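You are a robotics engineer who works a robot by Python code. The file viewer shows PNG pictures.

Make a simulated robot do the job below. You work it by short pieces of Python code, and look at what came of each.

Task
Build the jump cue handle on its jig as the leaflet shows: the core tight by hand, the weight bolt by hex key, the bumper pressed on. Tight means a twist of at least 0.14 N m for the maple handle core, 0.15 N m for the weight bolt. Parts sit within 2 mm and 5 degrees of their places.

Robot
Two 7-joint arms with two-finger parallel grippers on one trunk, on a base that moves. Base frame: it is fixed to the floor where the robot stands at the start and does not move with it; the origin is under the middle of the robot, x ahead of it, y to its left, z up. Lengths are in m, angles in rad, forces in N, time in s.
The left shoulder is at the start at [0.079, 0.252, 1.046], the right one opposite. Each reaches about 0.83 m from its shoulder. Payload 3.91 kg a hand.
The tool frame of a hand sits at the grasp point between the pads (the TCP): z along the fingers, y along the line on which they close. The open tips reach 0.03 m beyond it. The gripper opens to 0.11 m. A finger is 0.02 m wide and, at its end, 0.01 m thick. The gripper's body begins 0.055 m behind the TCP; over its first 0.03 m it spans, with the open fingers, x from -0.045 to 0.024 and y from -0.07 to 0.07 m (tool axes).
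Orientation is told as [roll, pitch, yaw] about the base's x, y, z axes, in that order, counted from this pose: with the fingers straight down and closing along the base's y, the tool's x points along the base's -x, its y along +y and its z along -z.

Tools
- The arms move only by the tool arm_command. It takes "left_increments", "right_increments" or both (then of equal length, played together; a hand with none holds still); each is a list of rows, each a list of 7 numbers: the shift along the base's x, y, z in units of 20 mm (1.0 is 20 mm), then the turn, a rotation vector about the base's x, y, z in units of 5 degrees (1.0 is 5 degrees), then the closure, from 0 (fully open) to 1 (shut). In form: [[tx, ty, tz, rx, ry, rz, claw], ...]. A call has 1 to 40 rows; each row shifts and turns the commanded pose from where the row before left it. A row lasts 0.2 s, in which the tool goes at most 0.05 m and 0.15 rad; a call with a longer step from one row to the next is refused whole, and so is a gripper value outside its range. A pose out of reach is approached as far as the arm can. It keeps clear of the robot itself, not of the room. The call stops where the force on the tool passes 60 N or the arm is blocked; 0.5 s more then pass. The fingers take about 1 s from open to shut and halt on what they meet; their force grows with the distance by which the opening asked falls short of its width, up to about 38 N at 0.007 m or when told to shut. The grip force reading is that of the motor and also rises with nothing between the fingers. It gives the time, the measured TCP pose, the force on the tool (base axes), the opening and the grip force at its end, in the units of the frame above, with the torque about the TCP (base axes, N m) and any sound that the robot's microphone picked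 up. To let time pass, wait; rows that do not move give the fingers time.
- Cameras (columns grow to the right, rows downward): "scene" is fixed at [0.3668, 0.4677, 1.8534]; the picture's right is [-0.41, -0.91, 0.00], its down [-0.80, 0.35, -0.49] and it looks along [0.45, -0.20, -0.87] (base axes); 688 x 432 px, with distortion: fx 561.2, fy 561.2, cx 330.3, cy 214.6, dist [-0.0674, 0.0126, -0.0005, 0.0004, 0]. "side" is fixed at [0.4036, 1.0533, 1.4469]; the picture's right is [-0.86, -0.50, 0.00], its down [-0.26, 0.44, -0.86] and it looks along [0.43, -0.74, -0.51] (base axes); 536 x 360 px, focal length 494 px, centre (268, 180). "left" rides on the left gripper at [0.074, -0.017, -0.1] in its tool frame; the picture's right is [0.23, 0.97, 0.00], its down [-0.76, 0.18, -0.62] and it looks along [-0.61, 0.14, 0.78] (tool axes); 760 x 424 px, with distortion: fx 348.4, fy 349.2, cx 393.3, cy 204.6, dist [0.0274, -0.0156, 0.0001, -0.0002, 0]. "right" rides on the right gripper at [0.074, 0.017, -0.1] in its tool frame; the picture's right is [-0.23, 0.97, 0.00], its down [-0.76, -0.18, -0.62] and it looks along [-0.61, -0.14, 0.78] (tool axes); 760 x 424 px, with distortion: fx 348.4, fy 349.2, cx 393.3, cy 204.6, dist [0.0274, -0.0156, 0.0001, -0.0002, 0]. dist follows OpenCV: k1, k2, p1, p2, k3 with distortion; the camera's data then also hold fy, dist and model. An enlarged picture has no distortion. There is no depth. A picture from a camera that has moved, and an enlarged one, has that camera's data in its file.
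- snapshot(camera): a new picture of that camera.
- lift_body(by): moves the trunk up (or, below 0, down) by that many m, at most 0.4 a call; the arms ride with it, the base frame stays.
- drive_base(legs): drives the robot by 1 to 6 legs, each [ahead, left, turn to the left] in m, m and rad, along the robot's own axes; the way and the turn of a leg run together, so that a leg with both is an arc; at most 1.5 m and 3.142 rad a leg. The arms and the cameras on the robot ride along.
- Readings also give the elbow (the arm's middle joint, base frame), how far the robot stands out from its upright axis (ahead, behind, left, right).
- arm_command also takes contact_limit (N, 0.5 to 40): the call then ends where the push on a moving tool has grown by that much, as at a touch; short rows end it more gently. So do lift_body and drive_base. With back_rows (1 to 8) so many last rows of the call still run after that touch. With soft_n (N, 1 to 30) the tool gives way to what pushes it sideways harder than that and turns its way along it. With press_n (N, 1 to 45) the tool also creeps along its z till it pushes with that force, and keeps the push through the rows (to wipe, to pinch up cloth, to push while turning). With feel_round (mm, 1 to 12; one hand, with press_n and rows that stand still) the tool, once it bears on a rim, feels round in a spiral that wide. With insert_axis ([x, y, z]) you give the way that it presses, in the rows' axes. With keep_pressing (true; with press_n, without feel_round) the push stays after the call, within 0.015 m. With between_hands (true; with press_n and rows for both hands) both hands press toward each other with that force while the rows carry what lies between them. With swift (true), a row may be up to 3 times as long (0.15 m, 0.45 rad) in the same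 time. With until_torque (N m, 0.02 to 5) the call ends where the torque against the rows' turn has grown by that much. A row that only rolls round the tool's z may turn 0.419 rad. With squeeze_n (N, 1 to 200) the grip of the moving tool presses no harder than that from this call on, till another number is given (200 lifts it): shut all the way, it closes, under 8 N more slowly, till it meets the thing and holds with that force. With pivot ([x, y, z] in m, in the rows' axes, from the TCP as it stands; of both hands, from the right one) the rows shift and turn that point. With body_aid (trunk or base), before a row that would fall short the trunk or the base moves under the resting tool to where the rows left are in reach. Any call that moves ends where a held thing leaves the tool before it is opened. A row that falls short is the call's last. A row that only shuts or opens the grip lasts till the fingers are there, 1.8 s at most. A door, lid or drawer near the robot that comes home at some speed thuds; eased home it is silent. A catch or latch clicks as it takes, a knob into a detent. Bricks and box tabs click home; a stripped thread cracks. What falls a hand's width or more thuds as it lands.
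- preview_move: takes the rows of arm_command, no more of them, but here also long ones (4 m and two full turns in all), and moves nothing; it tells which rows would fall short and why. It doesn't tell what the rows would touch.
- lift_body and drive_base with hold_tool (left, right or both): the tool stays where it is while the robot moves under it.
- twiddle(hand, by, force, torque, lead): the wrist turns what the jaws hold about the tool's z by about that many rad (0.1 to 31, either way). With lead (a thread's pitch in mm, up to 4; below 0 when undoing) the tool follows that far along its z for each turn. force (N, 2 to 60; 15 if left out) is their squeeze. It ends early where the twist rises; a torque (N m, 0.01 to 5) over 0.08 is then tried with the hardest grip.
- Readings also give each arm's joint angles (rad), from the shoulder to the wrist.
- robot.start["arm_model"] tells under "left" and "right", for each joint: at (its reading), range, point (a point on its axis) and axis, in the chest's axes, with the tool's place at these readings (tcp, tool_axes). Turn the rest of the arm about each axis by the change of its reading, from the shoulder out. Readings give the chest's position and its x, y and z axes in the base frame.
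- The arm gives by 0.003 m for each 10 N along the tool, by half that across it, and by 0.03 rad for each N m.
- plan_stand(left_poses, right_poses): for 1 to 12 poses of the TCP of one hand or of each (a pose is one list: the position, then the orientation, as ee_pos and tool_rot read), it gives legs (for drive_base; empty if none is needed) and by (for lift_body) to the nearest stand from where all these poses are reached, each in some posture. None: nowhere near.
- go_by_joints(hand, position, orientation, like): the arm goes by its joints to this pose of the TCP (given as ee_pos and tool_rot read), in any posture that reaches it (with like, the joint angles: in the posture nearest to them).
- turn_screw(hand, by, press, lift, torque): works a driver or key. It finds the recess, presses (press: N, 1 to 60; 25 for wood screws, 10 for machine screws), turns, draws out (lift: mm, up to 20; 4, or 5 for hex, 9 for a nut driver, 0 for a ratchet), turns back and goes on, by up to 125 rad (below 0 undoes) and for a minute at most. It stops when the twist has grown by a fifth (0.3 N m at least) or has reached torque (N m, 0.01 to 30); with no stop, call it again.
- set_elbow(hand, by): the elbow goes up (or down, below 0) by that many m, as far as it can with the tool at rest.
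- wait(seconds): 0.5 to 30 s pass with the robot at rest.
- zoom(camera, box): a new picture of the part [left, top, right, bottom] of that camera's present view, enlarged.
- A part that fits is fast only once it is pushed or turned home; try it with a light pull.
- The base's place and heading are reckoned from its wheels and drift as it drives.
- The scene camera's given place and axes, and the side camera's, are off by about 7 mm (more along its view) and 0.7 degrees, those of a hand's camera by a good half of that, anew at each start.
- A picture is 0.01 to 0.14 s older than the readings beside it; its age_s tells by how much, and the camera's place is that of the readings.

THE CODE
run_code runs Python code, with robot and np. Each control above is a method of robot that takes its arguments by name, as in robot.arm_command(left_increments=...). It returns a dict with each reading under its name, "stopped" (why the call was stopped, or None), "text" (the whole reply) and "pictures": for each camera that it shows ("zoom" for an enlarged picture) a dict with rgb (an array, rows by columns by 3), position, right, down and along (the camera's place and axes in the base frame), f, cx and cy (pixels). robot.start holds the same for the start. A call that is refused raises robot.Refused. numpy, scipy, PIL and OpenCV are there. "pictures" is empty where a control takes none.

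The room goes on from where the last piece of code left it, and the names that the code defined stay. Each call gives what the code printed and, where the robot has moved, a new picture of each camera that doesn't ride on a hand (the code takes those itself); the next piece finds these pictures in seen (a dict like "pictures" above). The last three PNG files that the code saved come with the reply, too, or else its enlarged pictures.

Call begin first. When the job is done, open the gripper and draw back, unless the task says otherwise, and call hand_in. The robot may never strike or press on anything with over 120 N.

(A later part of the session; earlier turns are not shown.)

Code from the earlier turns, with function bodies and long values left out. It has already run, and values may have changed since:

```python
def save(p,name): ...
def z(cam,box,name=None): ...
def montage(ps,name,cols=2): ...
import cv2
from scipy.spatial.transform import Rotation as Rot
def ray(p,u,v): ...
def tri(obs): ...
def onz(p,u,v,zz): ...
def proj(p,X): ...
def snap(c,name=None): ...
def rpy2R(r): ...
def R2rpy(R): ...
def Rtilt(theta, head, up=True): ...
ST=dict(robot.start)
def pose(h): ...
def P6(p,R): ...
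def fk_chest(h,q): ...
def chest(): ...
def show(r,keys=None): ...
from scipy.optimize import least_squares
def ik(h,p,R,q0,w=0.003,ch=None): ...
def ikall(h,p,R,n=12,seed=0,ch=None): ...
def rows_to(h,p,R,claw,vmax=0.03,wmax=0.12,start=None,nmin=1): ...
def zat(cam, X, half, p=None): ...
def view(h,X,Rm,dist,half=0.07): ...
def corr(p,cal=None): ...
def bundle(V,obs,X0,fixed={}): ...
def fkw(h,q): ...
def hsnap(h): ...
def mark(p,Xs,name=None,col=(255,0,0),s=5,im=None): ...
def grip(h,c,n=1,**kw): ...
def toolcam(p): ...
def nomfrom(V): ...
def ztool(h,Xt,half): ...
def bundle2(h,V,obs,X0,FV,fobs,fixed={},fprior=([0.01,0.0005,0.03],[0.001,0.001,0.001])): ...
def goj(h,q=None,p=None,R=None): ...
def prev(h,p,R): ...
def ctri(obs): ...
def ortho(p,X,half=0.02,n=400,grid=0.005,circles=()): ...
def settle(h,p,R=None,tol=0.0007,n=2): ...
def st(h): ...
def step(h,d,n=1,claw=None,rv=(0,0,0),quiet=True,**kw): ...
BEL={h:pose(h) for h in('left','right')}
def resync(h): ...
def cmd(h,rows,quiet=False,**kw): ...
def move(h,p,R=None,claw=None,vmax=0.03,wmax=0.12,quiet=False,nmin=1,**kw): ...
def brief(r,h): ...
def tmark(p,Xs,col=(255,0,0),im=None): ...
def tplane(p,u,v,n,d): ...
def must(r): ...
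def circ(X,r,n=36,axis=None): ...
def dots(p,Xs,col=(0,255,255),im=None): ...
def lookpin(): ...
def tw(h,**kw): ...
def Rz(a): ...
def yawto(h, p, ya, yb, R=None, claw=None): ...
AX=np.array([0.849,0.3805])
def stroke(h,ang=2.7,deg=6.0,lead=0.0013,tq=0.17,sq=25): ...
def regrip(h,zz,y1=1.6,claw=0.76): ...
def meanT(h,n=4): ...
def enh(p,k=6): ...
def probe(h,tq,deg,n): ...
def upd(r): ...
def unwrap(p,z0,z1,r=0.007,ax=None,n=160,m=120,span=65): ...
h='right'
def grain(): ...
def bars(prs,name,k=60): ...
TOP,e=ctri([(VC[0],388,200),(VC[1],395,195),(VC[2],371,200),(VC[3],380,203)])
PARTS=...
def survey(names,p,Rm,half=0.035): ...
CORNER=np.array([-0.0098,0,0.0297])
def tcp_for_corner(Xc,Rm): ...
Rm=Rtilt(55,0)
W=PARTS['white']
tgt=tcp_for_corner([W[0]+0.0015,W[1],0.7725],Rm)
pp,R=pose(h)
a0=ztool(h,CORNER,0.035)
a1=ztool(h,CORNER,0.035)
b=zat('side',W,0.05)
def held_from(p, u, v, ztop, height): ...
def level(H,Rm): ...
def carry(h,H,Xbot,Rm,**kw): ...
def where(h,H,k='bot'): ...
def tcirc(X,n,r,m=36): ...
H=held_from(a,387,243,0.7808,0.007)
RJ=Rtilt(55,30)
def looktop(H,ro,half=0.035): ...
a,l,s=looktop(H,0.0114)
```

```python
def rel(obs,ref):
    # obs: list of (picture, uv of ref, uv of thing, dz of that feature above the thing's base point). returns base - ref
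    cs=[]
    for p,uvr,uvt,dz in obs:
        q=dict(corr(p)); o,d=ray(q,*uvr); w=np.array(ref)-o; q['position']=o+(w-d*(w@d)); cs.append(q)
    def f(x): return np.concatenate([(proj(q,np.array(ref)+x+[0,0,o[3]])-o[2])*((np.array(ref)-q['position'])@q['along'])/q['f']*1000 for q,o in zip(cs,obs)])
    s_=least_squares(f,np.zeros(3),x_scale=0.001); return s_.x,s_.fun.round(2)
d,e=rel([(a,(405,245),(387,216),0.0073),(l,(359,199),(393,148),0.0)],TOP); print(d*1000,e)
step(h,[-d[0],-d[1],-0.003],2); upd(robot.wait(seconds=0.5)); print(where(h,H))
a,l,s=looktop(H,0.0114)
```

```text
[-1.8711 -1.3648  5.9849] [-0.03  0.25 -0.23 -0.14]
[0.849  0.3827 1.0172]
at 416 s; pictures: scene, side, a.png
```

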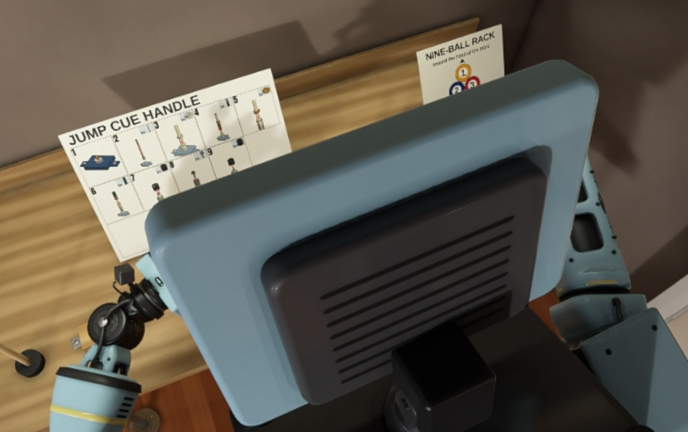

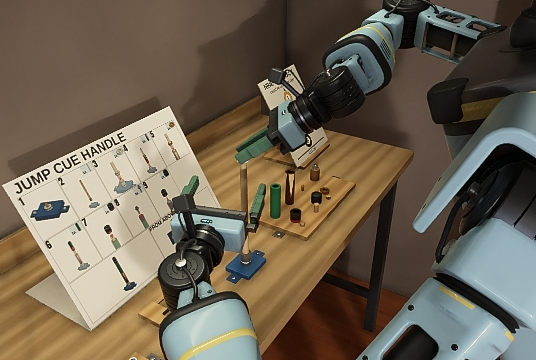

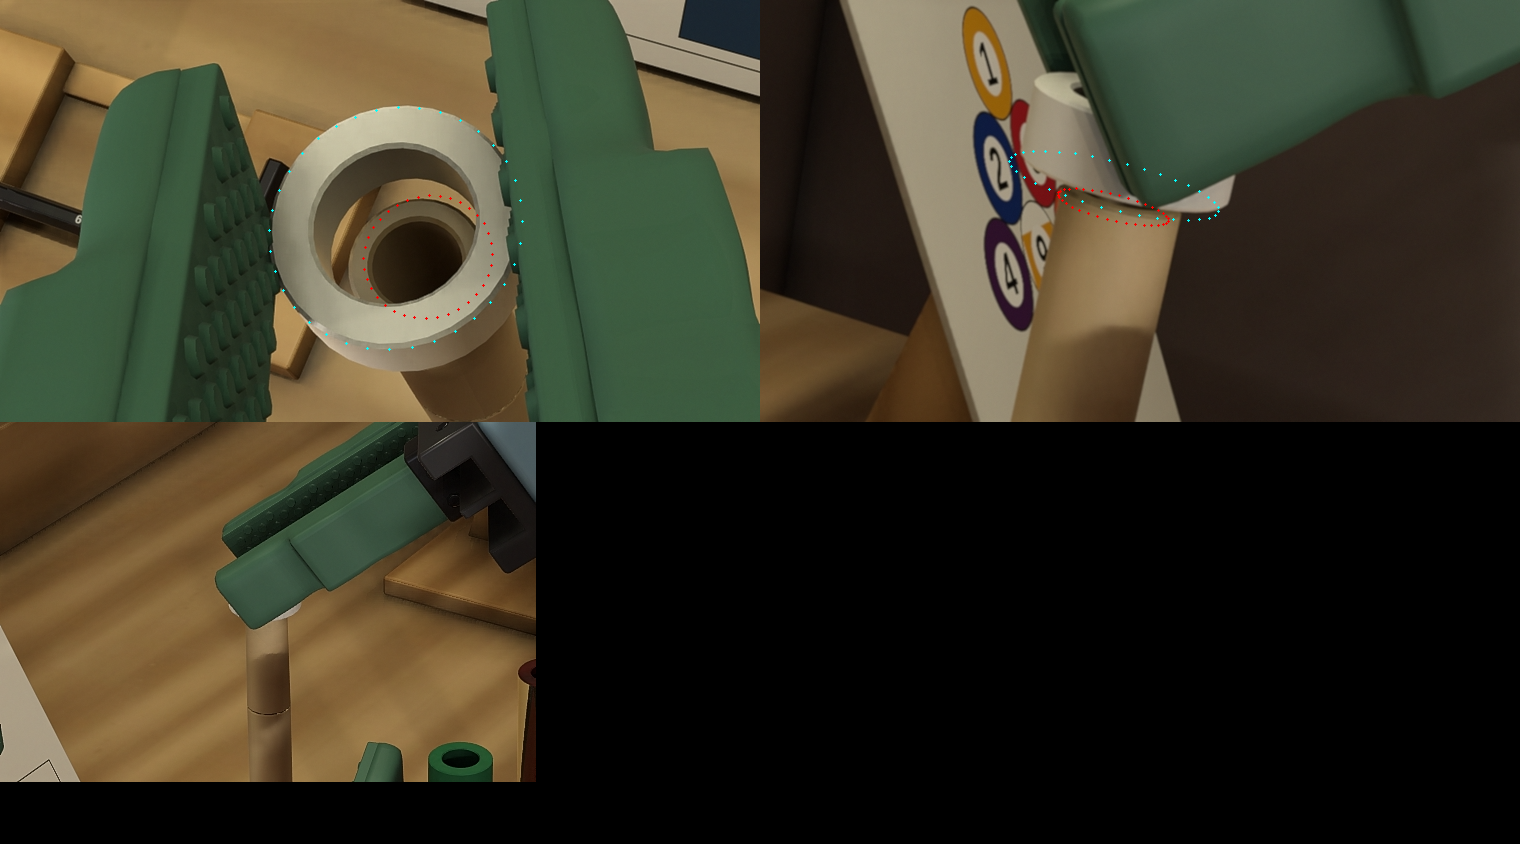

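```python
d,e=rel([(a,(414,262),(396,226),0.0073),(l,(359,199),(365.5,180),0.0)],TOP); print(d*1000,e)
r=step(h,[-d[0]*0.7,-d[1]*0.7,-0.002],2)
r=step(h,[0,0,-0.020],16,quiet=False,contact_limit=4); upd(robot.wait(seconds=0.5)); brief(ST,h); print(where(h,H))
a,l,s=looktop(H,0.0114)
```

```text
[-0.1071 -0.0297  2.19  ] [-0.02  0.15 -0.14 -0.08]
right t 420.4 stop None pos [ 836.4  372.9 1022.6] rpy [-0.007  0.962 -2.63 ] F [-0.3, -0.1, 0.2] T [-0.02, -0.02, -0.02] w 0.0217 ff 22.3
right t 420.9 stop None pos [ 836.4  372.9 1022.6] rpy [-0.007  0.962 -2.63 ] F [-0.34, -0.32, 0.08] T [0.02, 0.02, -0.03] w 0.0217 ff 22.1
[0.8508 0.3814 0.9953]
at 421 s; pictures: scene, side, a.png
```

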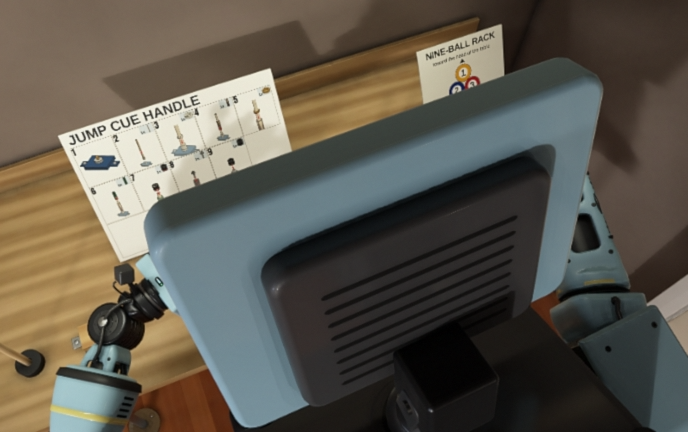

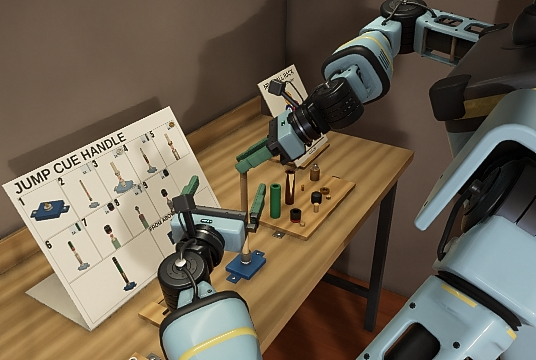

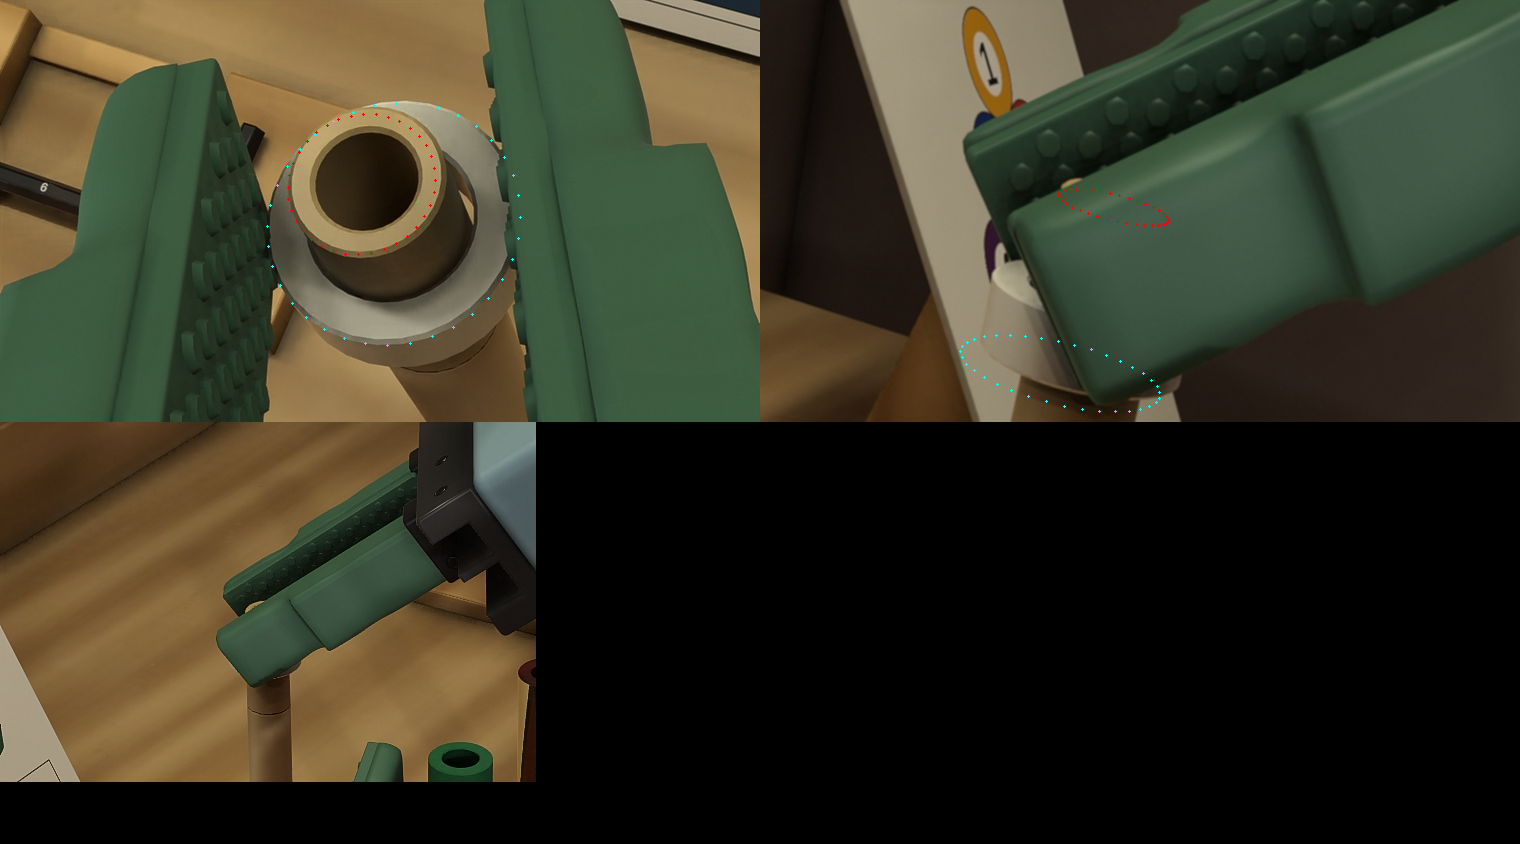

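```python
def slide(h,H,zend,seg=0.02,lim=6,v=0.004,maxn=20):
    F=np.zeros(3)
    for i in range(maxn):
        zb=where(h,H)[2]
        if zb<=zend+0.0012: break
        dz=min(seg,zb-zend); n=max(2,int(np.ceil(dz/v)))
        lat=np.clip(F[:2]*0.00012,-0.0008,0.0008)
        rows=[[lat[0]/n/0.02,lat[1]/n/0.02,-dz/n/0.02,0,0,0,1.0]]*n+[[0,0,0,0,0,0,1.0]]*3
        r=cmd(h,rows,quiet=True,contact_limit=lim)
        if r['stopped']: upd(robot.wait(seconds=0.5))
        F=np.array(ST[h+'_mean force']); print(i,(where(h,H)*1000).round(1),F,ST[h+'_width'])
        if r['stopped'] or 'out of reach' in r['text']: return r
    return None
r=slide(h,H,0.806)
a=ztool(h,H['top'],0.05); s=zat('side',[AX[0],AX[1],0.81],0.05); montage([a,s],'a.png')
```

```text
0 [848.8 380.8 974.9] [-0.16  0.23  0.1 ] 0.0217
1 [850.8 381.5 955.9] [-0.77  0.24  0.07] 0.0217
2 [849.9 381.4 936.2] [ 0.08  0.02 -0.11] 0.0217
3 [849.6 382.6 915.8] [ 0.12  0.27 -0.39] 0.0217
4 [850.6 381.8 895.8] [-0.4   0.7   0.18] 0.0217
5 [850.6 380.8 875.4] [-0.61  0.09 -0.18] 0.0217
6 [849.6 382.  856.2] [-1.67 -1.54  0.16] 0.0217
7 [850.3 380.8 835.2] [-1.62  0.16  0.34] 0.0217
8 [851.  381.9 815.8] [-0.37 -0.22 -0.02] 0.0217
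9 [850.2 381.1 806.5] [-0.44 -0.67  0.09] 0.0217
at 439 s; pictures: scene, side, a.png
```

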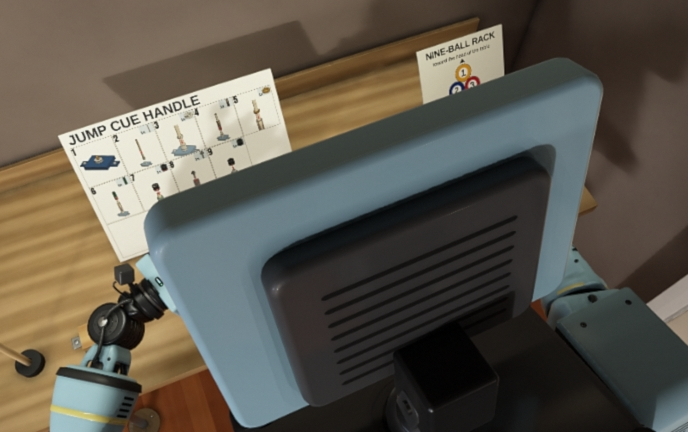

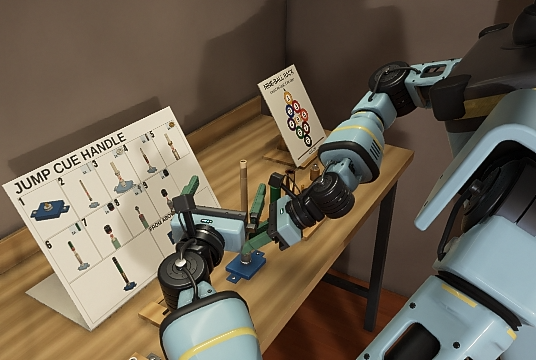

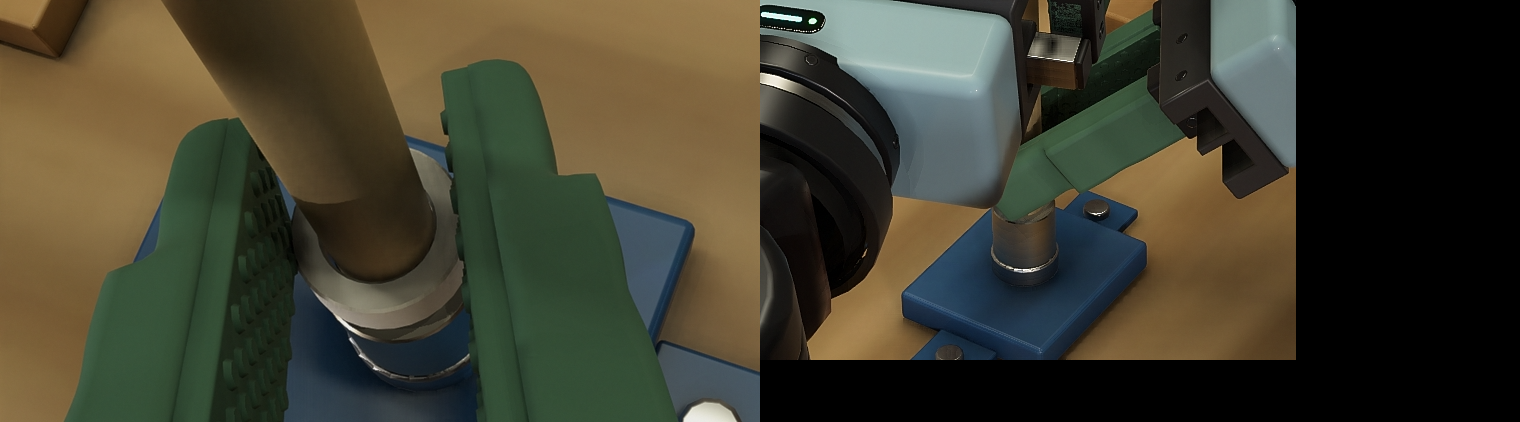

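```python
r=step(h,[0,0,-0.010],10,quiet=False,contact_limit=3); print(where(h,H))
grip(h,0.62,1)
def back(h,dist=0.06,up=0.02):
    p,R=BEL[h]; hd=R[:,2].copy(); hd[2]=0; hd/=np.linalg.norm(hd)
    return must(move(h,p-hd*dist+[0,0,up],R,vmax=0.012,quiet=True))
back(h); upd(robot.wait(seconds=0.5))
a=zat(h,[AX[0],AX[1],0.80],0.05); s=zat('side',[AX[0],AX[1],0.80],0.04)
montage([dots(a,circ([AX[0],AX[1],0.807],0.0114)),s['rgb']],'a.png')
```

```text
right t 441.1 stop stopped in row 10 (right hand): the force on the tool changed by as much as was asked; the commanded pose now lies on the row's line, as far along as the tool got pos [835.7 371.6 826.6] rpy [-0.008  0.964 -2.628] F [-0.3, -0.1, 0.2] T [0.0, 0.02, -0.02] w 0.0217 ff 21.8
   >> stopped in row 10 (right hand): the force on the tool changed by as much as was asked; the commanded pose now lies on the row's line, as far along as the tool got
[0.8501 0.3801 0.7993]
right t 441.6 stop None pos [835.7 371.6 826.6] rpy [-0.007  0.961 -2.629] F [0.18, 0.07, -0.08] T [0.01, 0.02, 0.02] w 0.0419 ff 0.0
at 444 s; pictures: scene, side, a.png
```

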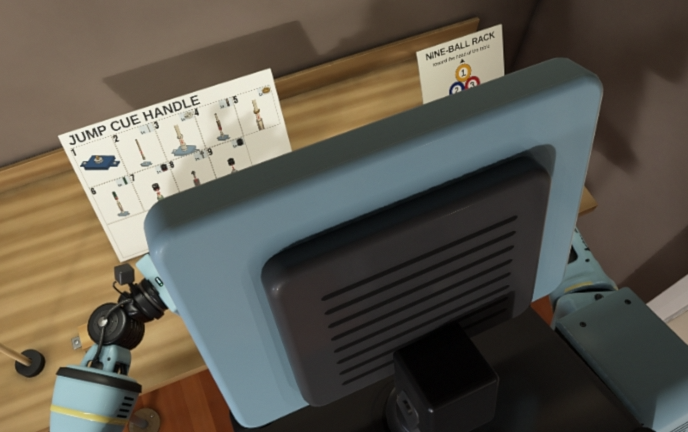

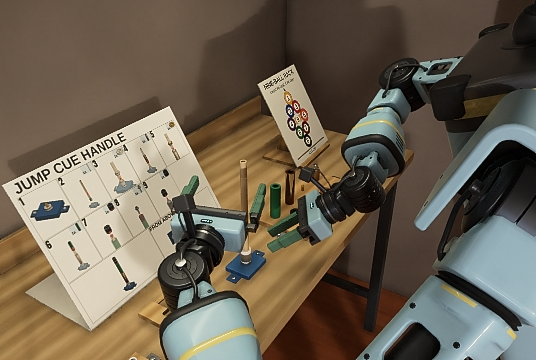

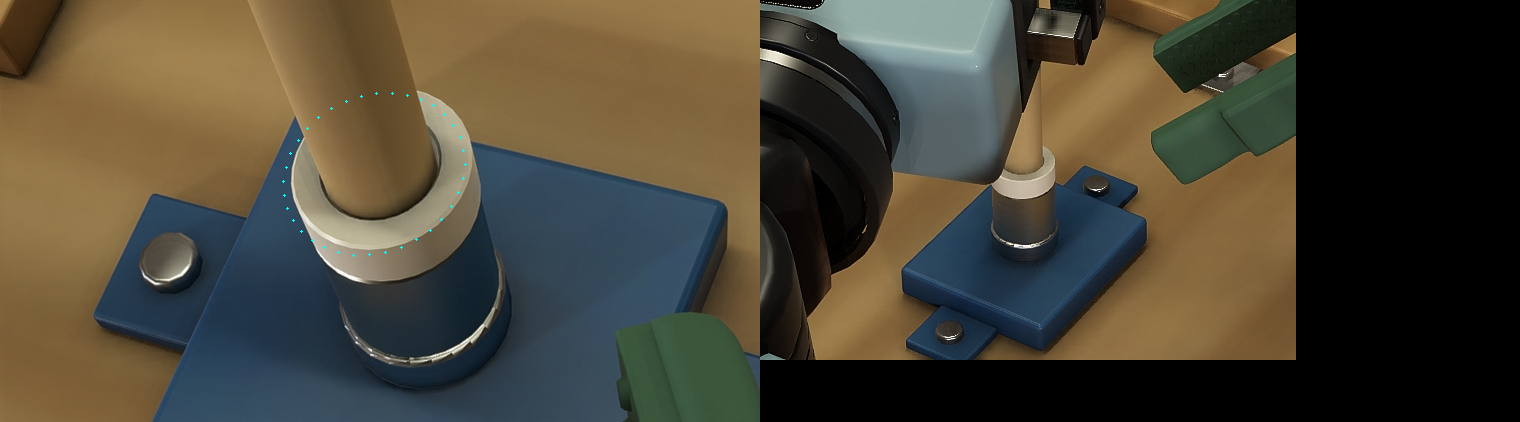

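```python
must(move(h,[0.78,0.27,0.93],Rtilt(70,25),quiet=True))
must(move(h,[0.83,0.28,0.97],Rtilt(100,35),quiet=True,claw=0.0)); upd(robot.wait(seconds=0.5))
p=hsnap(h); save(p,'b.png')
LP0=np.array([1.0,0.46,0.76]); 
def leaf(y,s):  # point on the leaflet: y and height share s
    return np.array([0.998+0.14*s,y,0.765+0.26*s])
ps=[zat(h,leaf(0.375,0.72),0.07,p),zat(h,leaf(0.29,0.72),0.07,p),zat(h,leaf(0.58,0.15),0.08,p),zat(h,leaf(0.63,0.45),0.08,p)]
montage(ps,'a.png')
```

```text
at 447 s; pictures: scene, side, b.png, a.png
```

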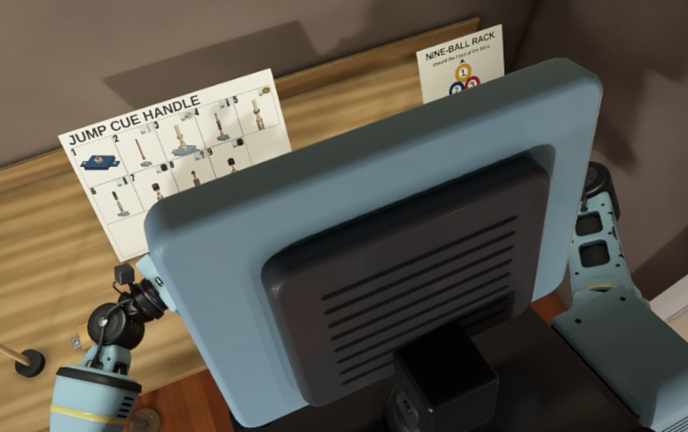

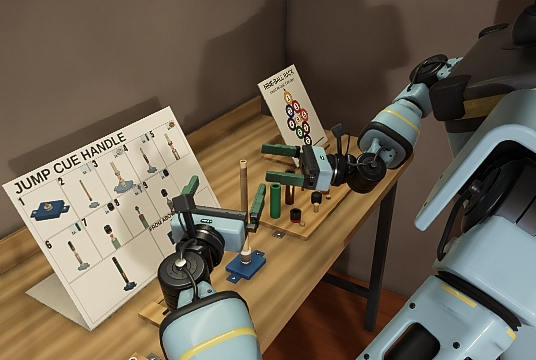

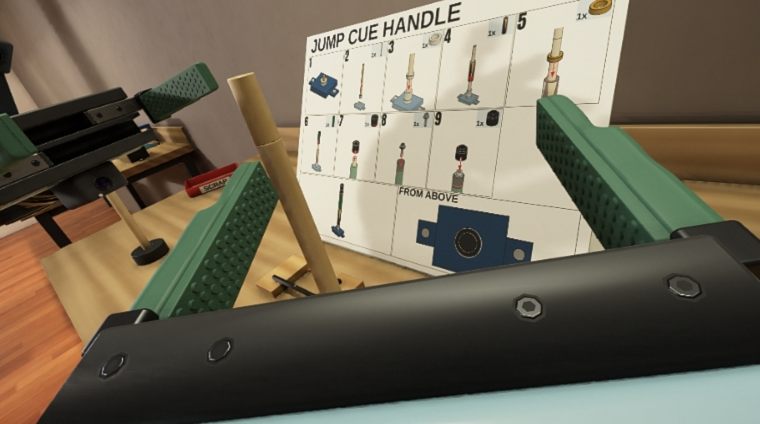

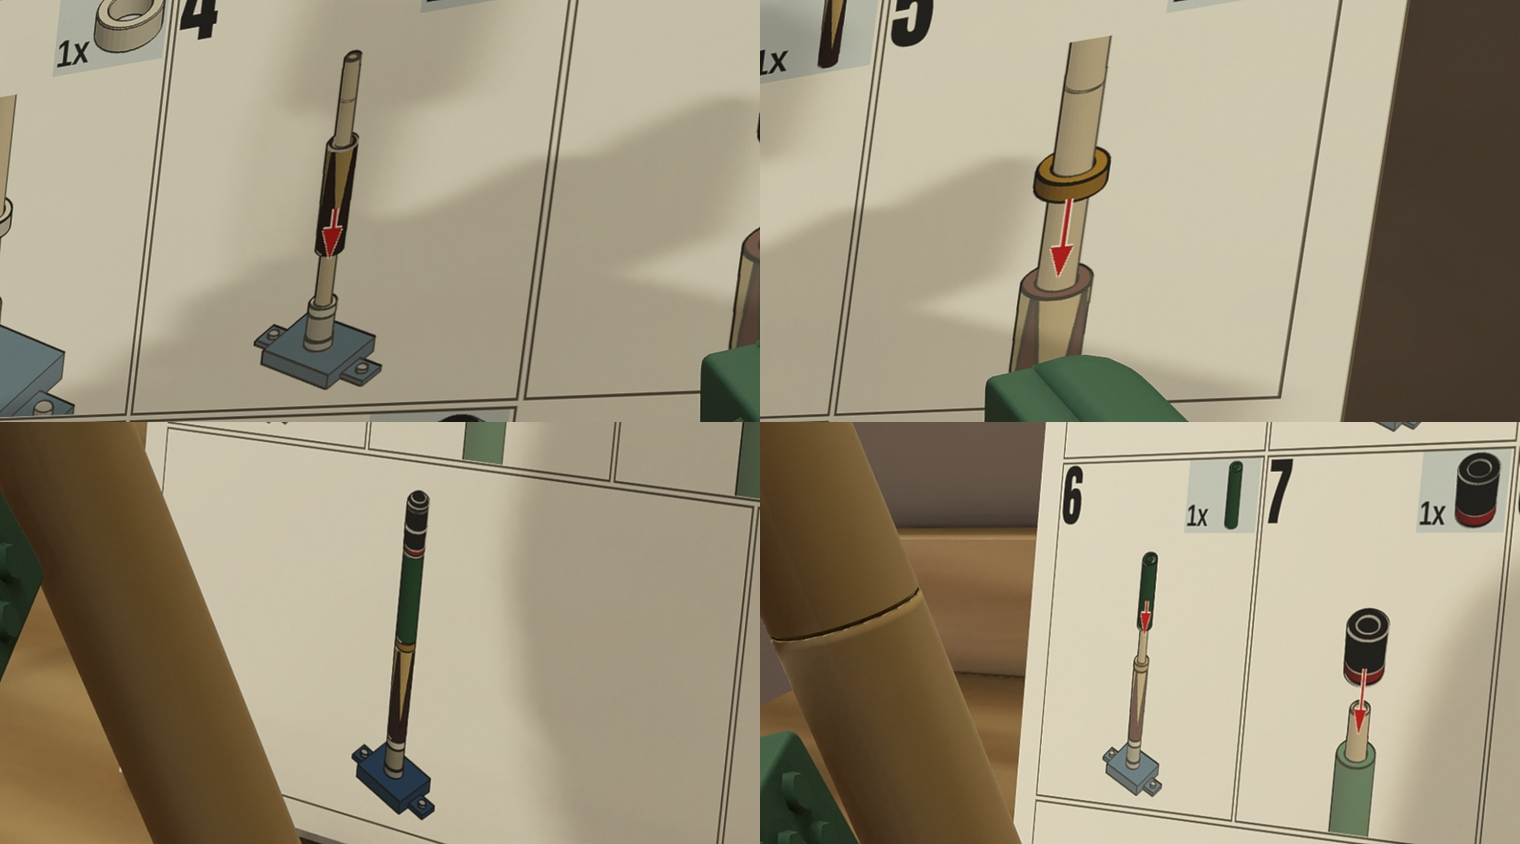

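```python
Fo=PARTS['fore']; Rm=Rtilt(58,15); HP=np.array([0,0,0.013])
def tcp_for(X,Rm,HP=HP): return np.array(X)-Rm@HP
tgt=tcp_for([Fo[0],Fo[1],0.828],Rm); hd=np.array([np.cos(np.radians(15)),np.sin(np.radians(15)),0])
must(move(h,[0.80,0.20,0.96],Rtilt(70,20),quiet=True,claw=0.55))
must(move(h,tgt-hd*0.06+[0,0,0.04],Rm,quiet=True)); upd(robot.wait(seconds=0.5))
pf=zat(h,[Fo[0],Fo[1],0.82],0.07)
def unwrap_rgb(p,ax,z0,z1,r0,r1,a0,a1,n=720,m=300):
    q=corr(p); A,Z=np.meshgrid(np.radians(np.linspace(a0,a1,n)),np.linspace(z1,z0,m)); r=r0+(r1-r0)*(Z-z0)/(z1-z0)
    P=np.stack([ax[0]+r*np.cos(A),ax[1]+r*np.sin(A),Z],-1).reshape(-1,3)
    d=P-q['position']; c=np.stack([d@q['right'],d@q['down'],d@q['along']],-1)
    uv=np.stack([q['cx']+q['f']*c[:,0]/c[:,2],q['cy']+q['f']*c[:,1]/c[:,2]],-1).reshape(m,n,2).astype('float32')
    im=cv2.remap(np.asarray(p['rgb']).astype('uint8'),uv[...,0],uv[...,1],cv2.INTER_LINEAR)
    for a_ in range(int(a0),int(a1)+1,15):
        x=int((a_-a0)/(a1-a0)*(n-1)); cv2.line(im,(x,0),(x,12),(0,255,255),1); cv2.putText(im,str(a_),(x-12,26),0,0.4,(0,255,255),1)
    return im
montage([dots(pf,circ(Fo,0.0126)+circ([Fo[0],Fo[1],0.7735],0.0114)),unwrap_rgb(pf,Fo,0.7735,0.8615,0.0114,0.0126,105,285)],'a.png')
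```

```text
at 451 s; pictures: scene, side, a.png
```

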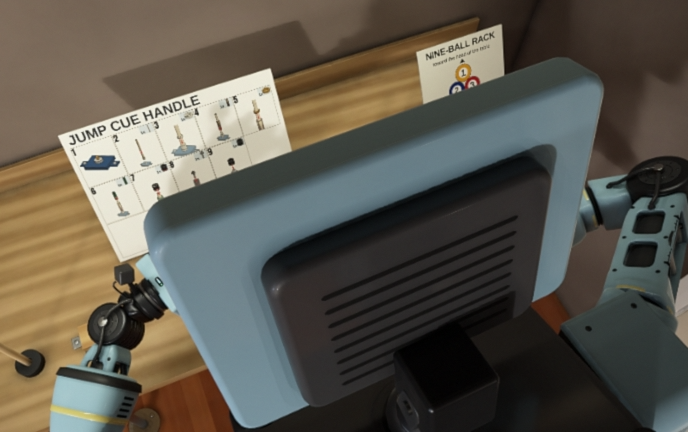

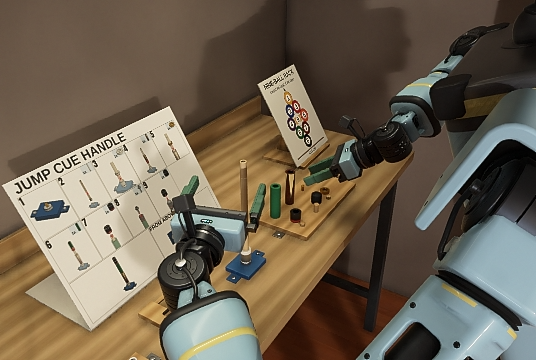

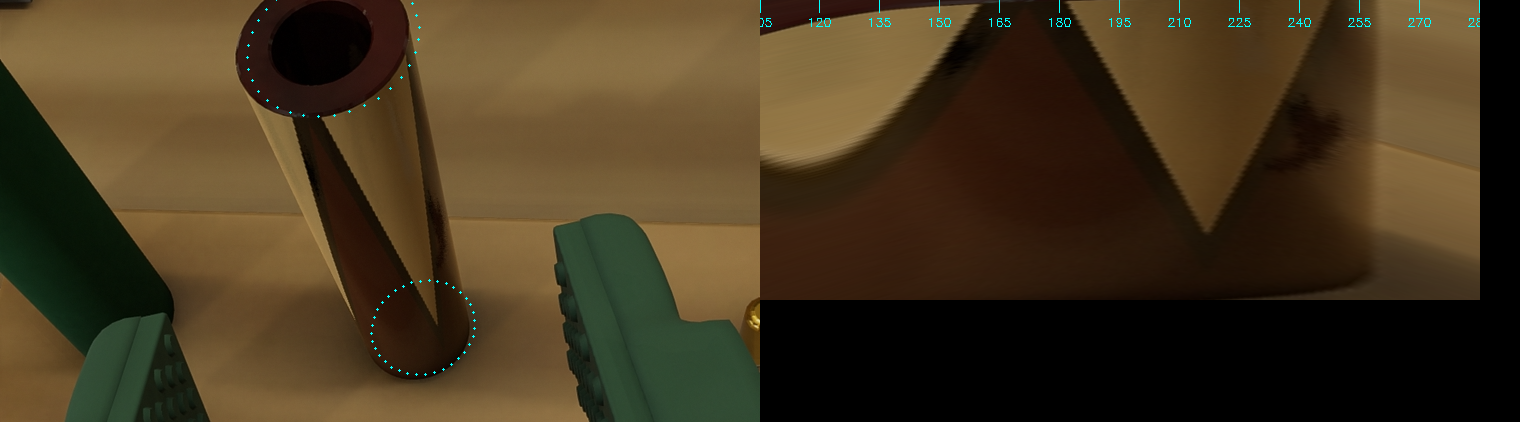

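```python
left=np.array([-hd[1],hd[0],0])
must(move(h,tgt+left*0.0008-hd*0.02+[0,0,0.008],Rm,vmax=0.012,quiet=True))
must(move(h,tgt+left*0.0008,Rm,vmax=0.008,quiet=True,claw=0.62)); upd(robot.wait(seconds=0.5)); st(h)
a0=ztool(h,HP+[0.015,0,-0.01],0.06); pp,R=pose(h); n_=R.T@[0,0,1.]
montage([dots(toolcam(a0),tcirc(HP+n_*0.0335,n_,0.0126)+tcirc(HP-n_*0.0545,n_,0.0114))],'a.png',1)
```

```text
454.1 [869.3 128.3 834.8] [-0.006, 1.01, -2.88] [1.702, 0.878, -2.04, 1.909, -0.161, -0.782, -1.321] [0.3544, 0.3485, 1.1877]
at 454 s; pictures: scene, side, a.png
```

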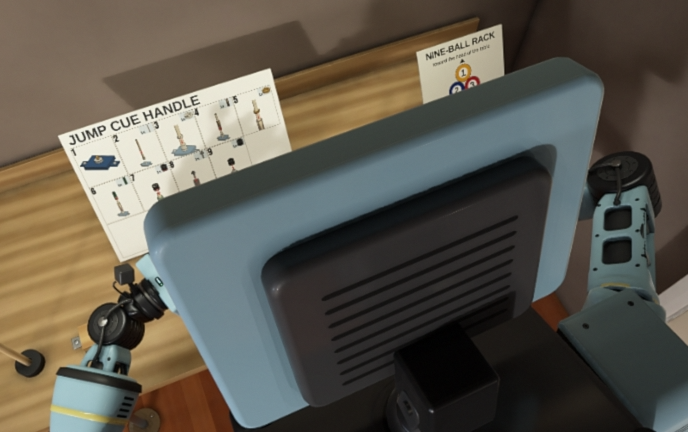

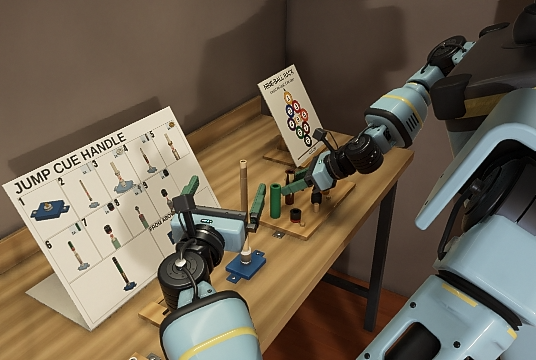

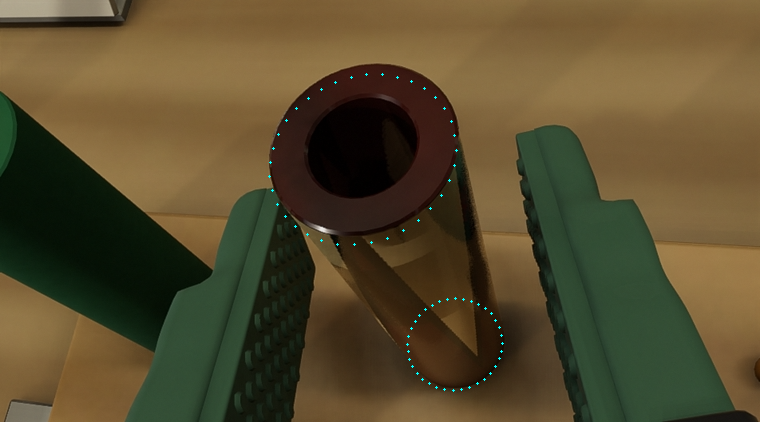

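```python
grip(h,0.72,1,quiet=True); grip(h,1.0,2,squeeze_n=30)
a=ztool(h,HP+[0.015,0,-0.01],0.06)
must(step(h,[0,0,0.035],8,quiet=False,contact_limit=8)); upd(robot.wait(seconds=0.5))
a1=ztool(h,HP+[0.015,0,-0.01],0.06); s=zat('side',[Fo[0],Fo[1],0.81],0.05)
montage([a,a1,s],'a.png')
```

```text
right t 455.5 stop None pos [869.3 128.2 834.8] rpy [-0.006  1.01  -2.882] F [-0.19, 0.1, -0.01] T [-0.01, -0.05, -0.01] w 0.0231 ff 28.1
right t 457.5 stop None pos [867.8 129.2 871.2] rpy [-0.004  1.01  -2.88 ] F [0.4, 0.3, -0.4] T [0.01, 0.01, 0.01] w 0.0231 ff 28.3
at 458 s; pictures: scene, side, a.png
```

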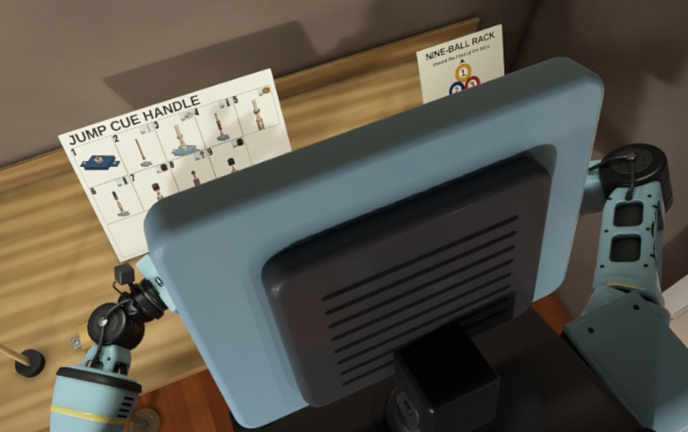

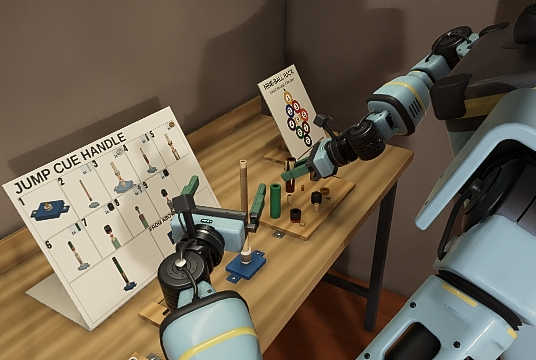

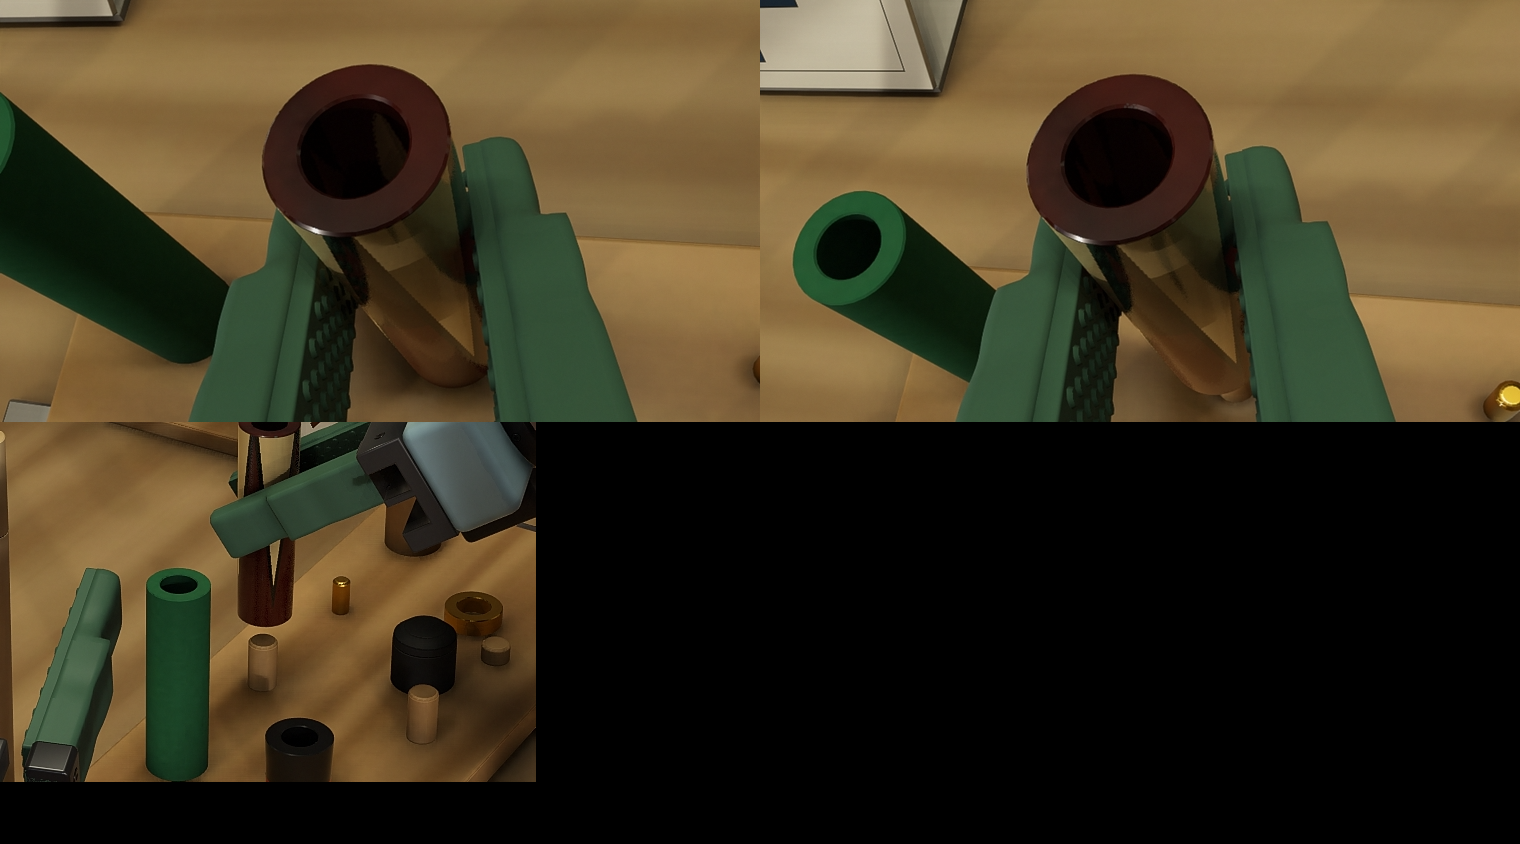

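```python
H=held_from(a,356,148,0.8635,0.0895); print(H)
carry(h,H,[0.875,0.135,0.90],Rm,vmax=0.010,quiet=True)
carry(h,H,[0.855,0.30,1.03],Rm,vmax=0.012,quiet=True); st(h)
carry(h,H,TOP+[0,0,0.016],Rm,vmax=0.010,quiet=True)
carry(h,H,TOP+[0.001,0.001,0.005],Rm,vmax=0.005); upd(robot.wait(seconds=0.5)); st(h); print(where(h,H))
def looktop2(H,rb,rt,half=0.04):
    a=ztool(h,H['bot'],half); l=zat('left',TOP+[0,0,0.004],0.04); s=zat('side',TOP,0.04); l2=zat('left',TOP+[0,0,0.02],0.12)
    im=dots(toolcam(a),tcirc(H['bot'],H['n'],rb)); im=dots(a,circ(TOP,0.0061)+circ(TOP-[0,0,0.032],0.007),col=(255,0,0),im=im)
    pp,R=pose(h)
    il=dots(l,[pp+R@x for x in tcirc(H['bot'],H['n'],rb)]); il=dots(l,circ(TOP,0.0061),col=(255,0,0),im=il)
    i2=dots(l2,[pp+R@x for x in tcirc(H['bot'],H['n'],rb)+tcirc(H['top'],H['n'],rt)])
    montage([im,il,s['rgb'],i2],'a.png'); return a,l,s
a,l,s=looktop2(H,0.0114,0.0126)
```

```text
{'top': array([ 0.0301,  0.    , -0.006 ]), 'bot': array([-0.0457,  0.0003,  0.0416]), 'n': array([ 0.8468, -0.0032, -0.5319]), 'R': array([[ 0.514 ,  0.2616,  0.8169],
       [ 0.1365, -0.9652,  0.2232],
       [ 0.8468, -0.0032, -0.5319]])}
464.6 [ 845.6  297.1 1089.9] [-0.004, 1.01, -2.88] [2.239, 0.524, -1.848, 2.159, 0.656, -1.23, -1.487] [0.3531, 0.3485, 1.1905]
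right t 467.9 stop None pos [ 839.4  379.8 1079.2] rpy [-0.004  1.01  -2.88 ] F [-0.3, 0.0, 0.2] T [0.0, 0.01, 0.01] w 0.0231 ff 28.6
468.4 [ 839.4  379.9 1079.3] [-0.004, 1.01, -2.88] [2.19, 0.265, -1.81, 2.011, 0.665, -1.323, -1.421] [0.353, 0.3487, 1.1905]
[0.85   0.3826 1.0185]
at 468 s; pictures: scene, side, a.png
```

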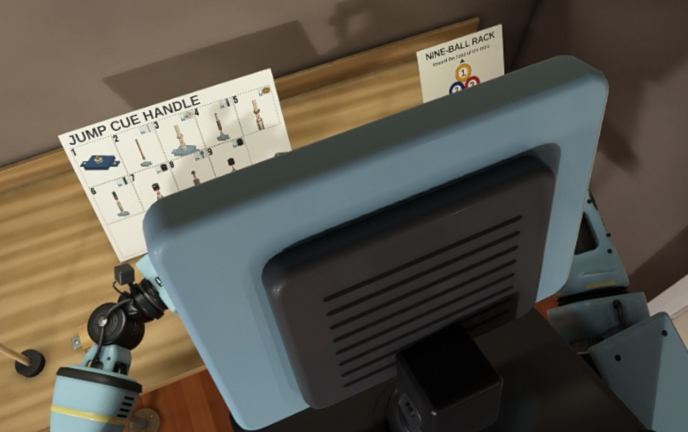

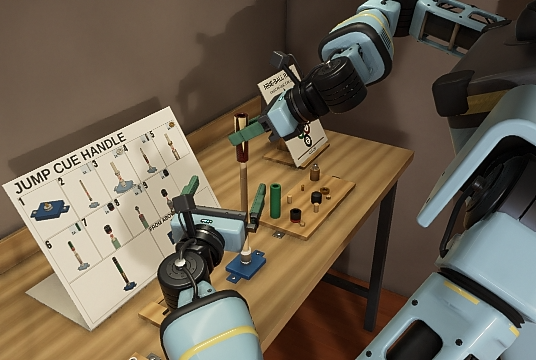

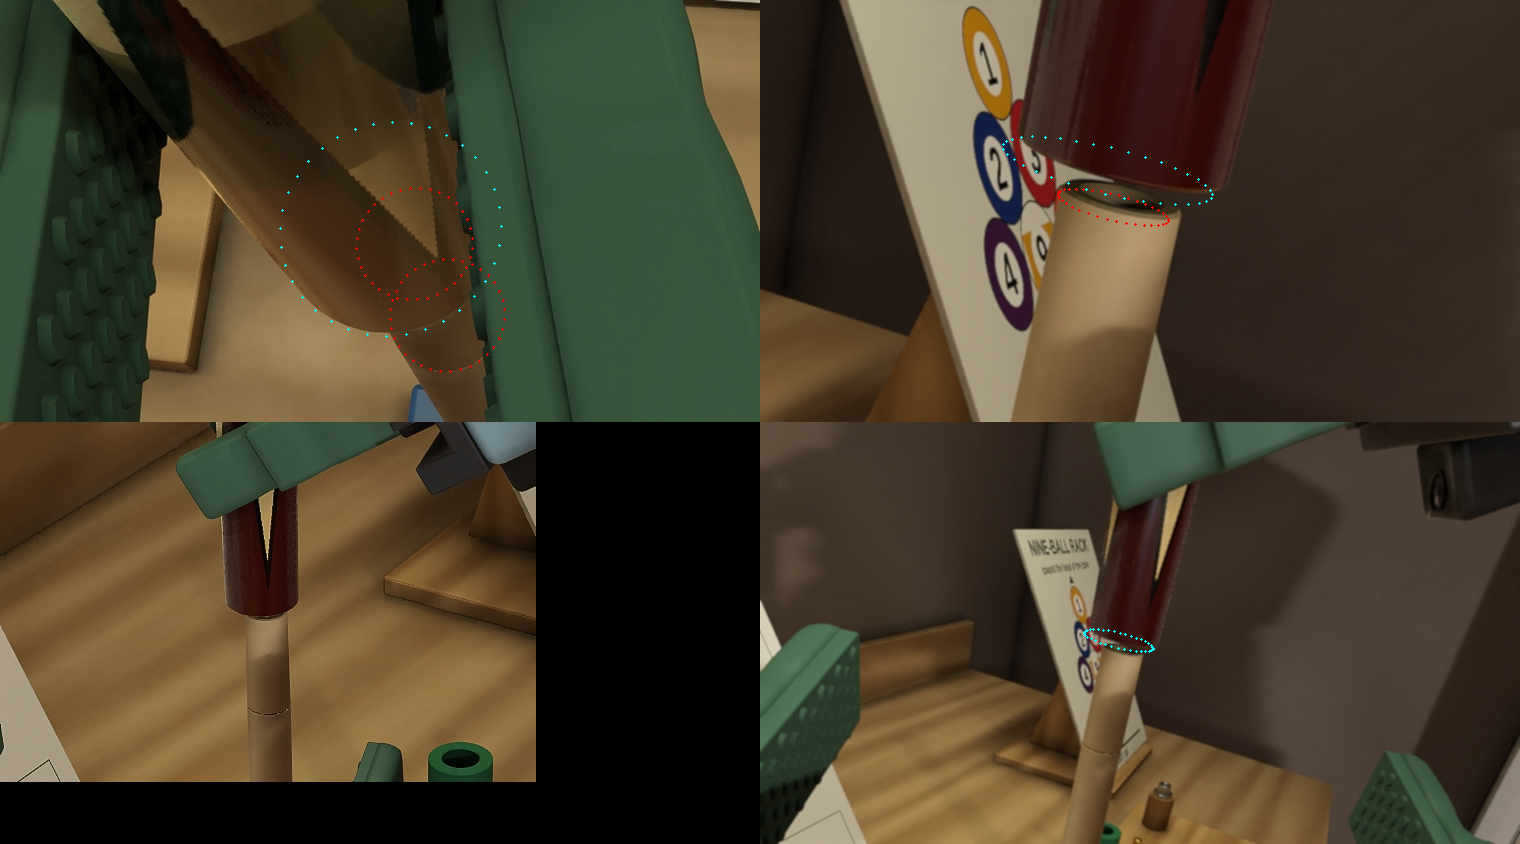

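```python
step(h,[-0.0003,-0.0015,-0.002],2); print(where(h,H))
r=step(h,[0,0,-0.020],16,quiet=False,contact_limit=4); upd(robot.wait(seconds=0.5)); brief(ST,h); print(where(h,H))
a,l,s=looktop2(H,0.0114,0.0126)
```

```text
[0.8495 0.3797 1.0176]
right t 472.6 stop None pos [ 839.1  377.8 1058.5] rpy [-0.004  1.01  -2.88 ] F [-0.7, 0.3, 0.2] T [0.01, 0.05, 0.01] w 0.0231 ff 27.8
right t 473.1 stop None pos [ 839.1  377.9 1058.6] rpy [-0.006  1.01  -2.88 ] F [-0.35, 0.07, -0.14] T [0.02, 0.02, -0.01] w 0.0231 ff 28.9
[0.8497 0.3807 0.9978]
at 473 s; pictures: scene, side, a.png
```

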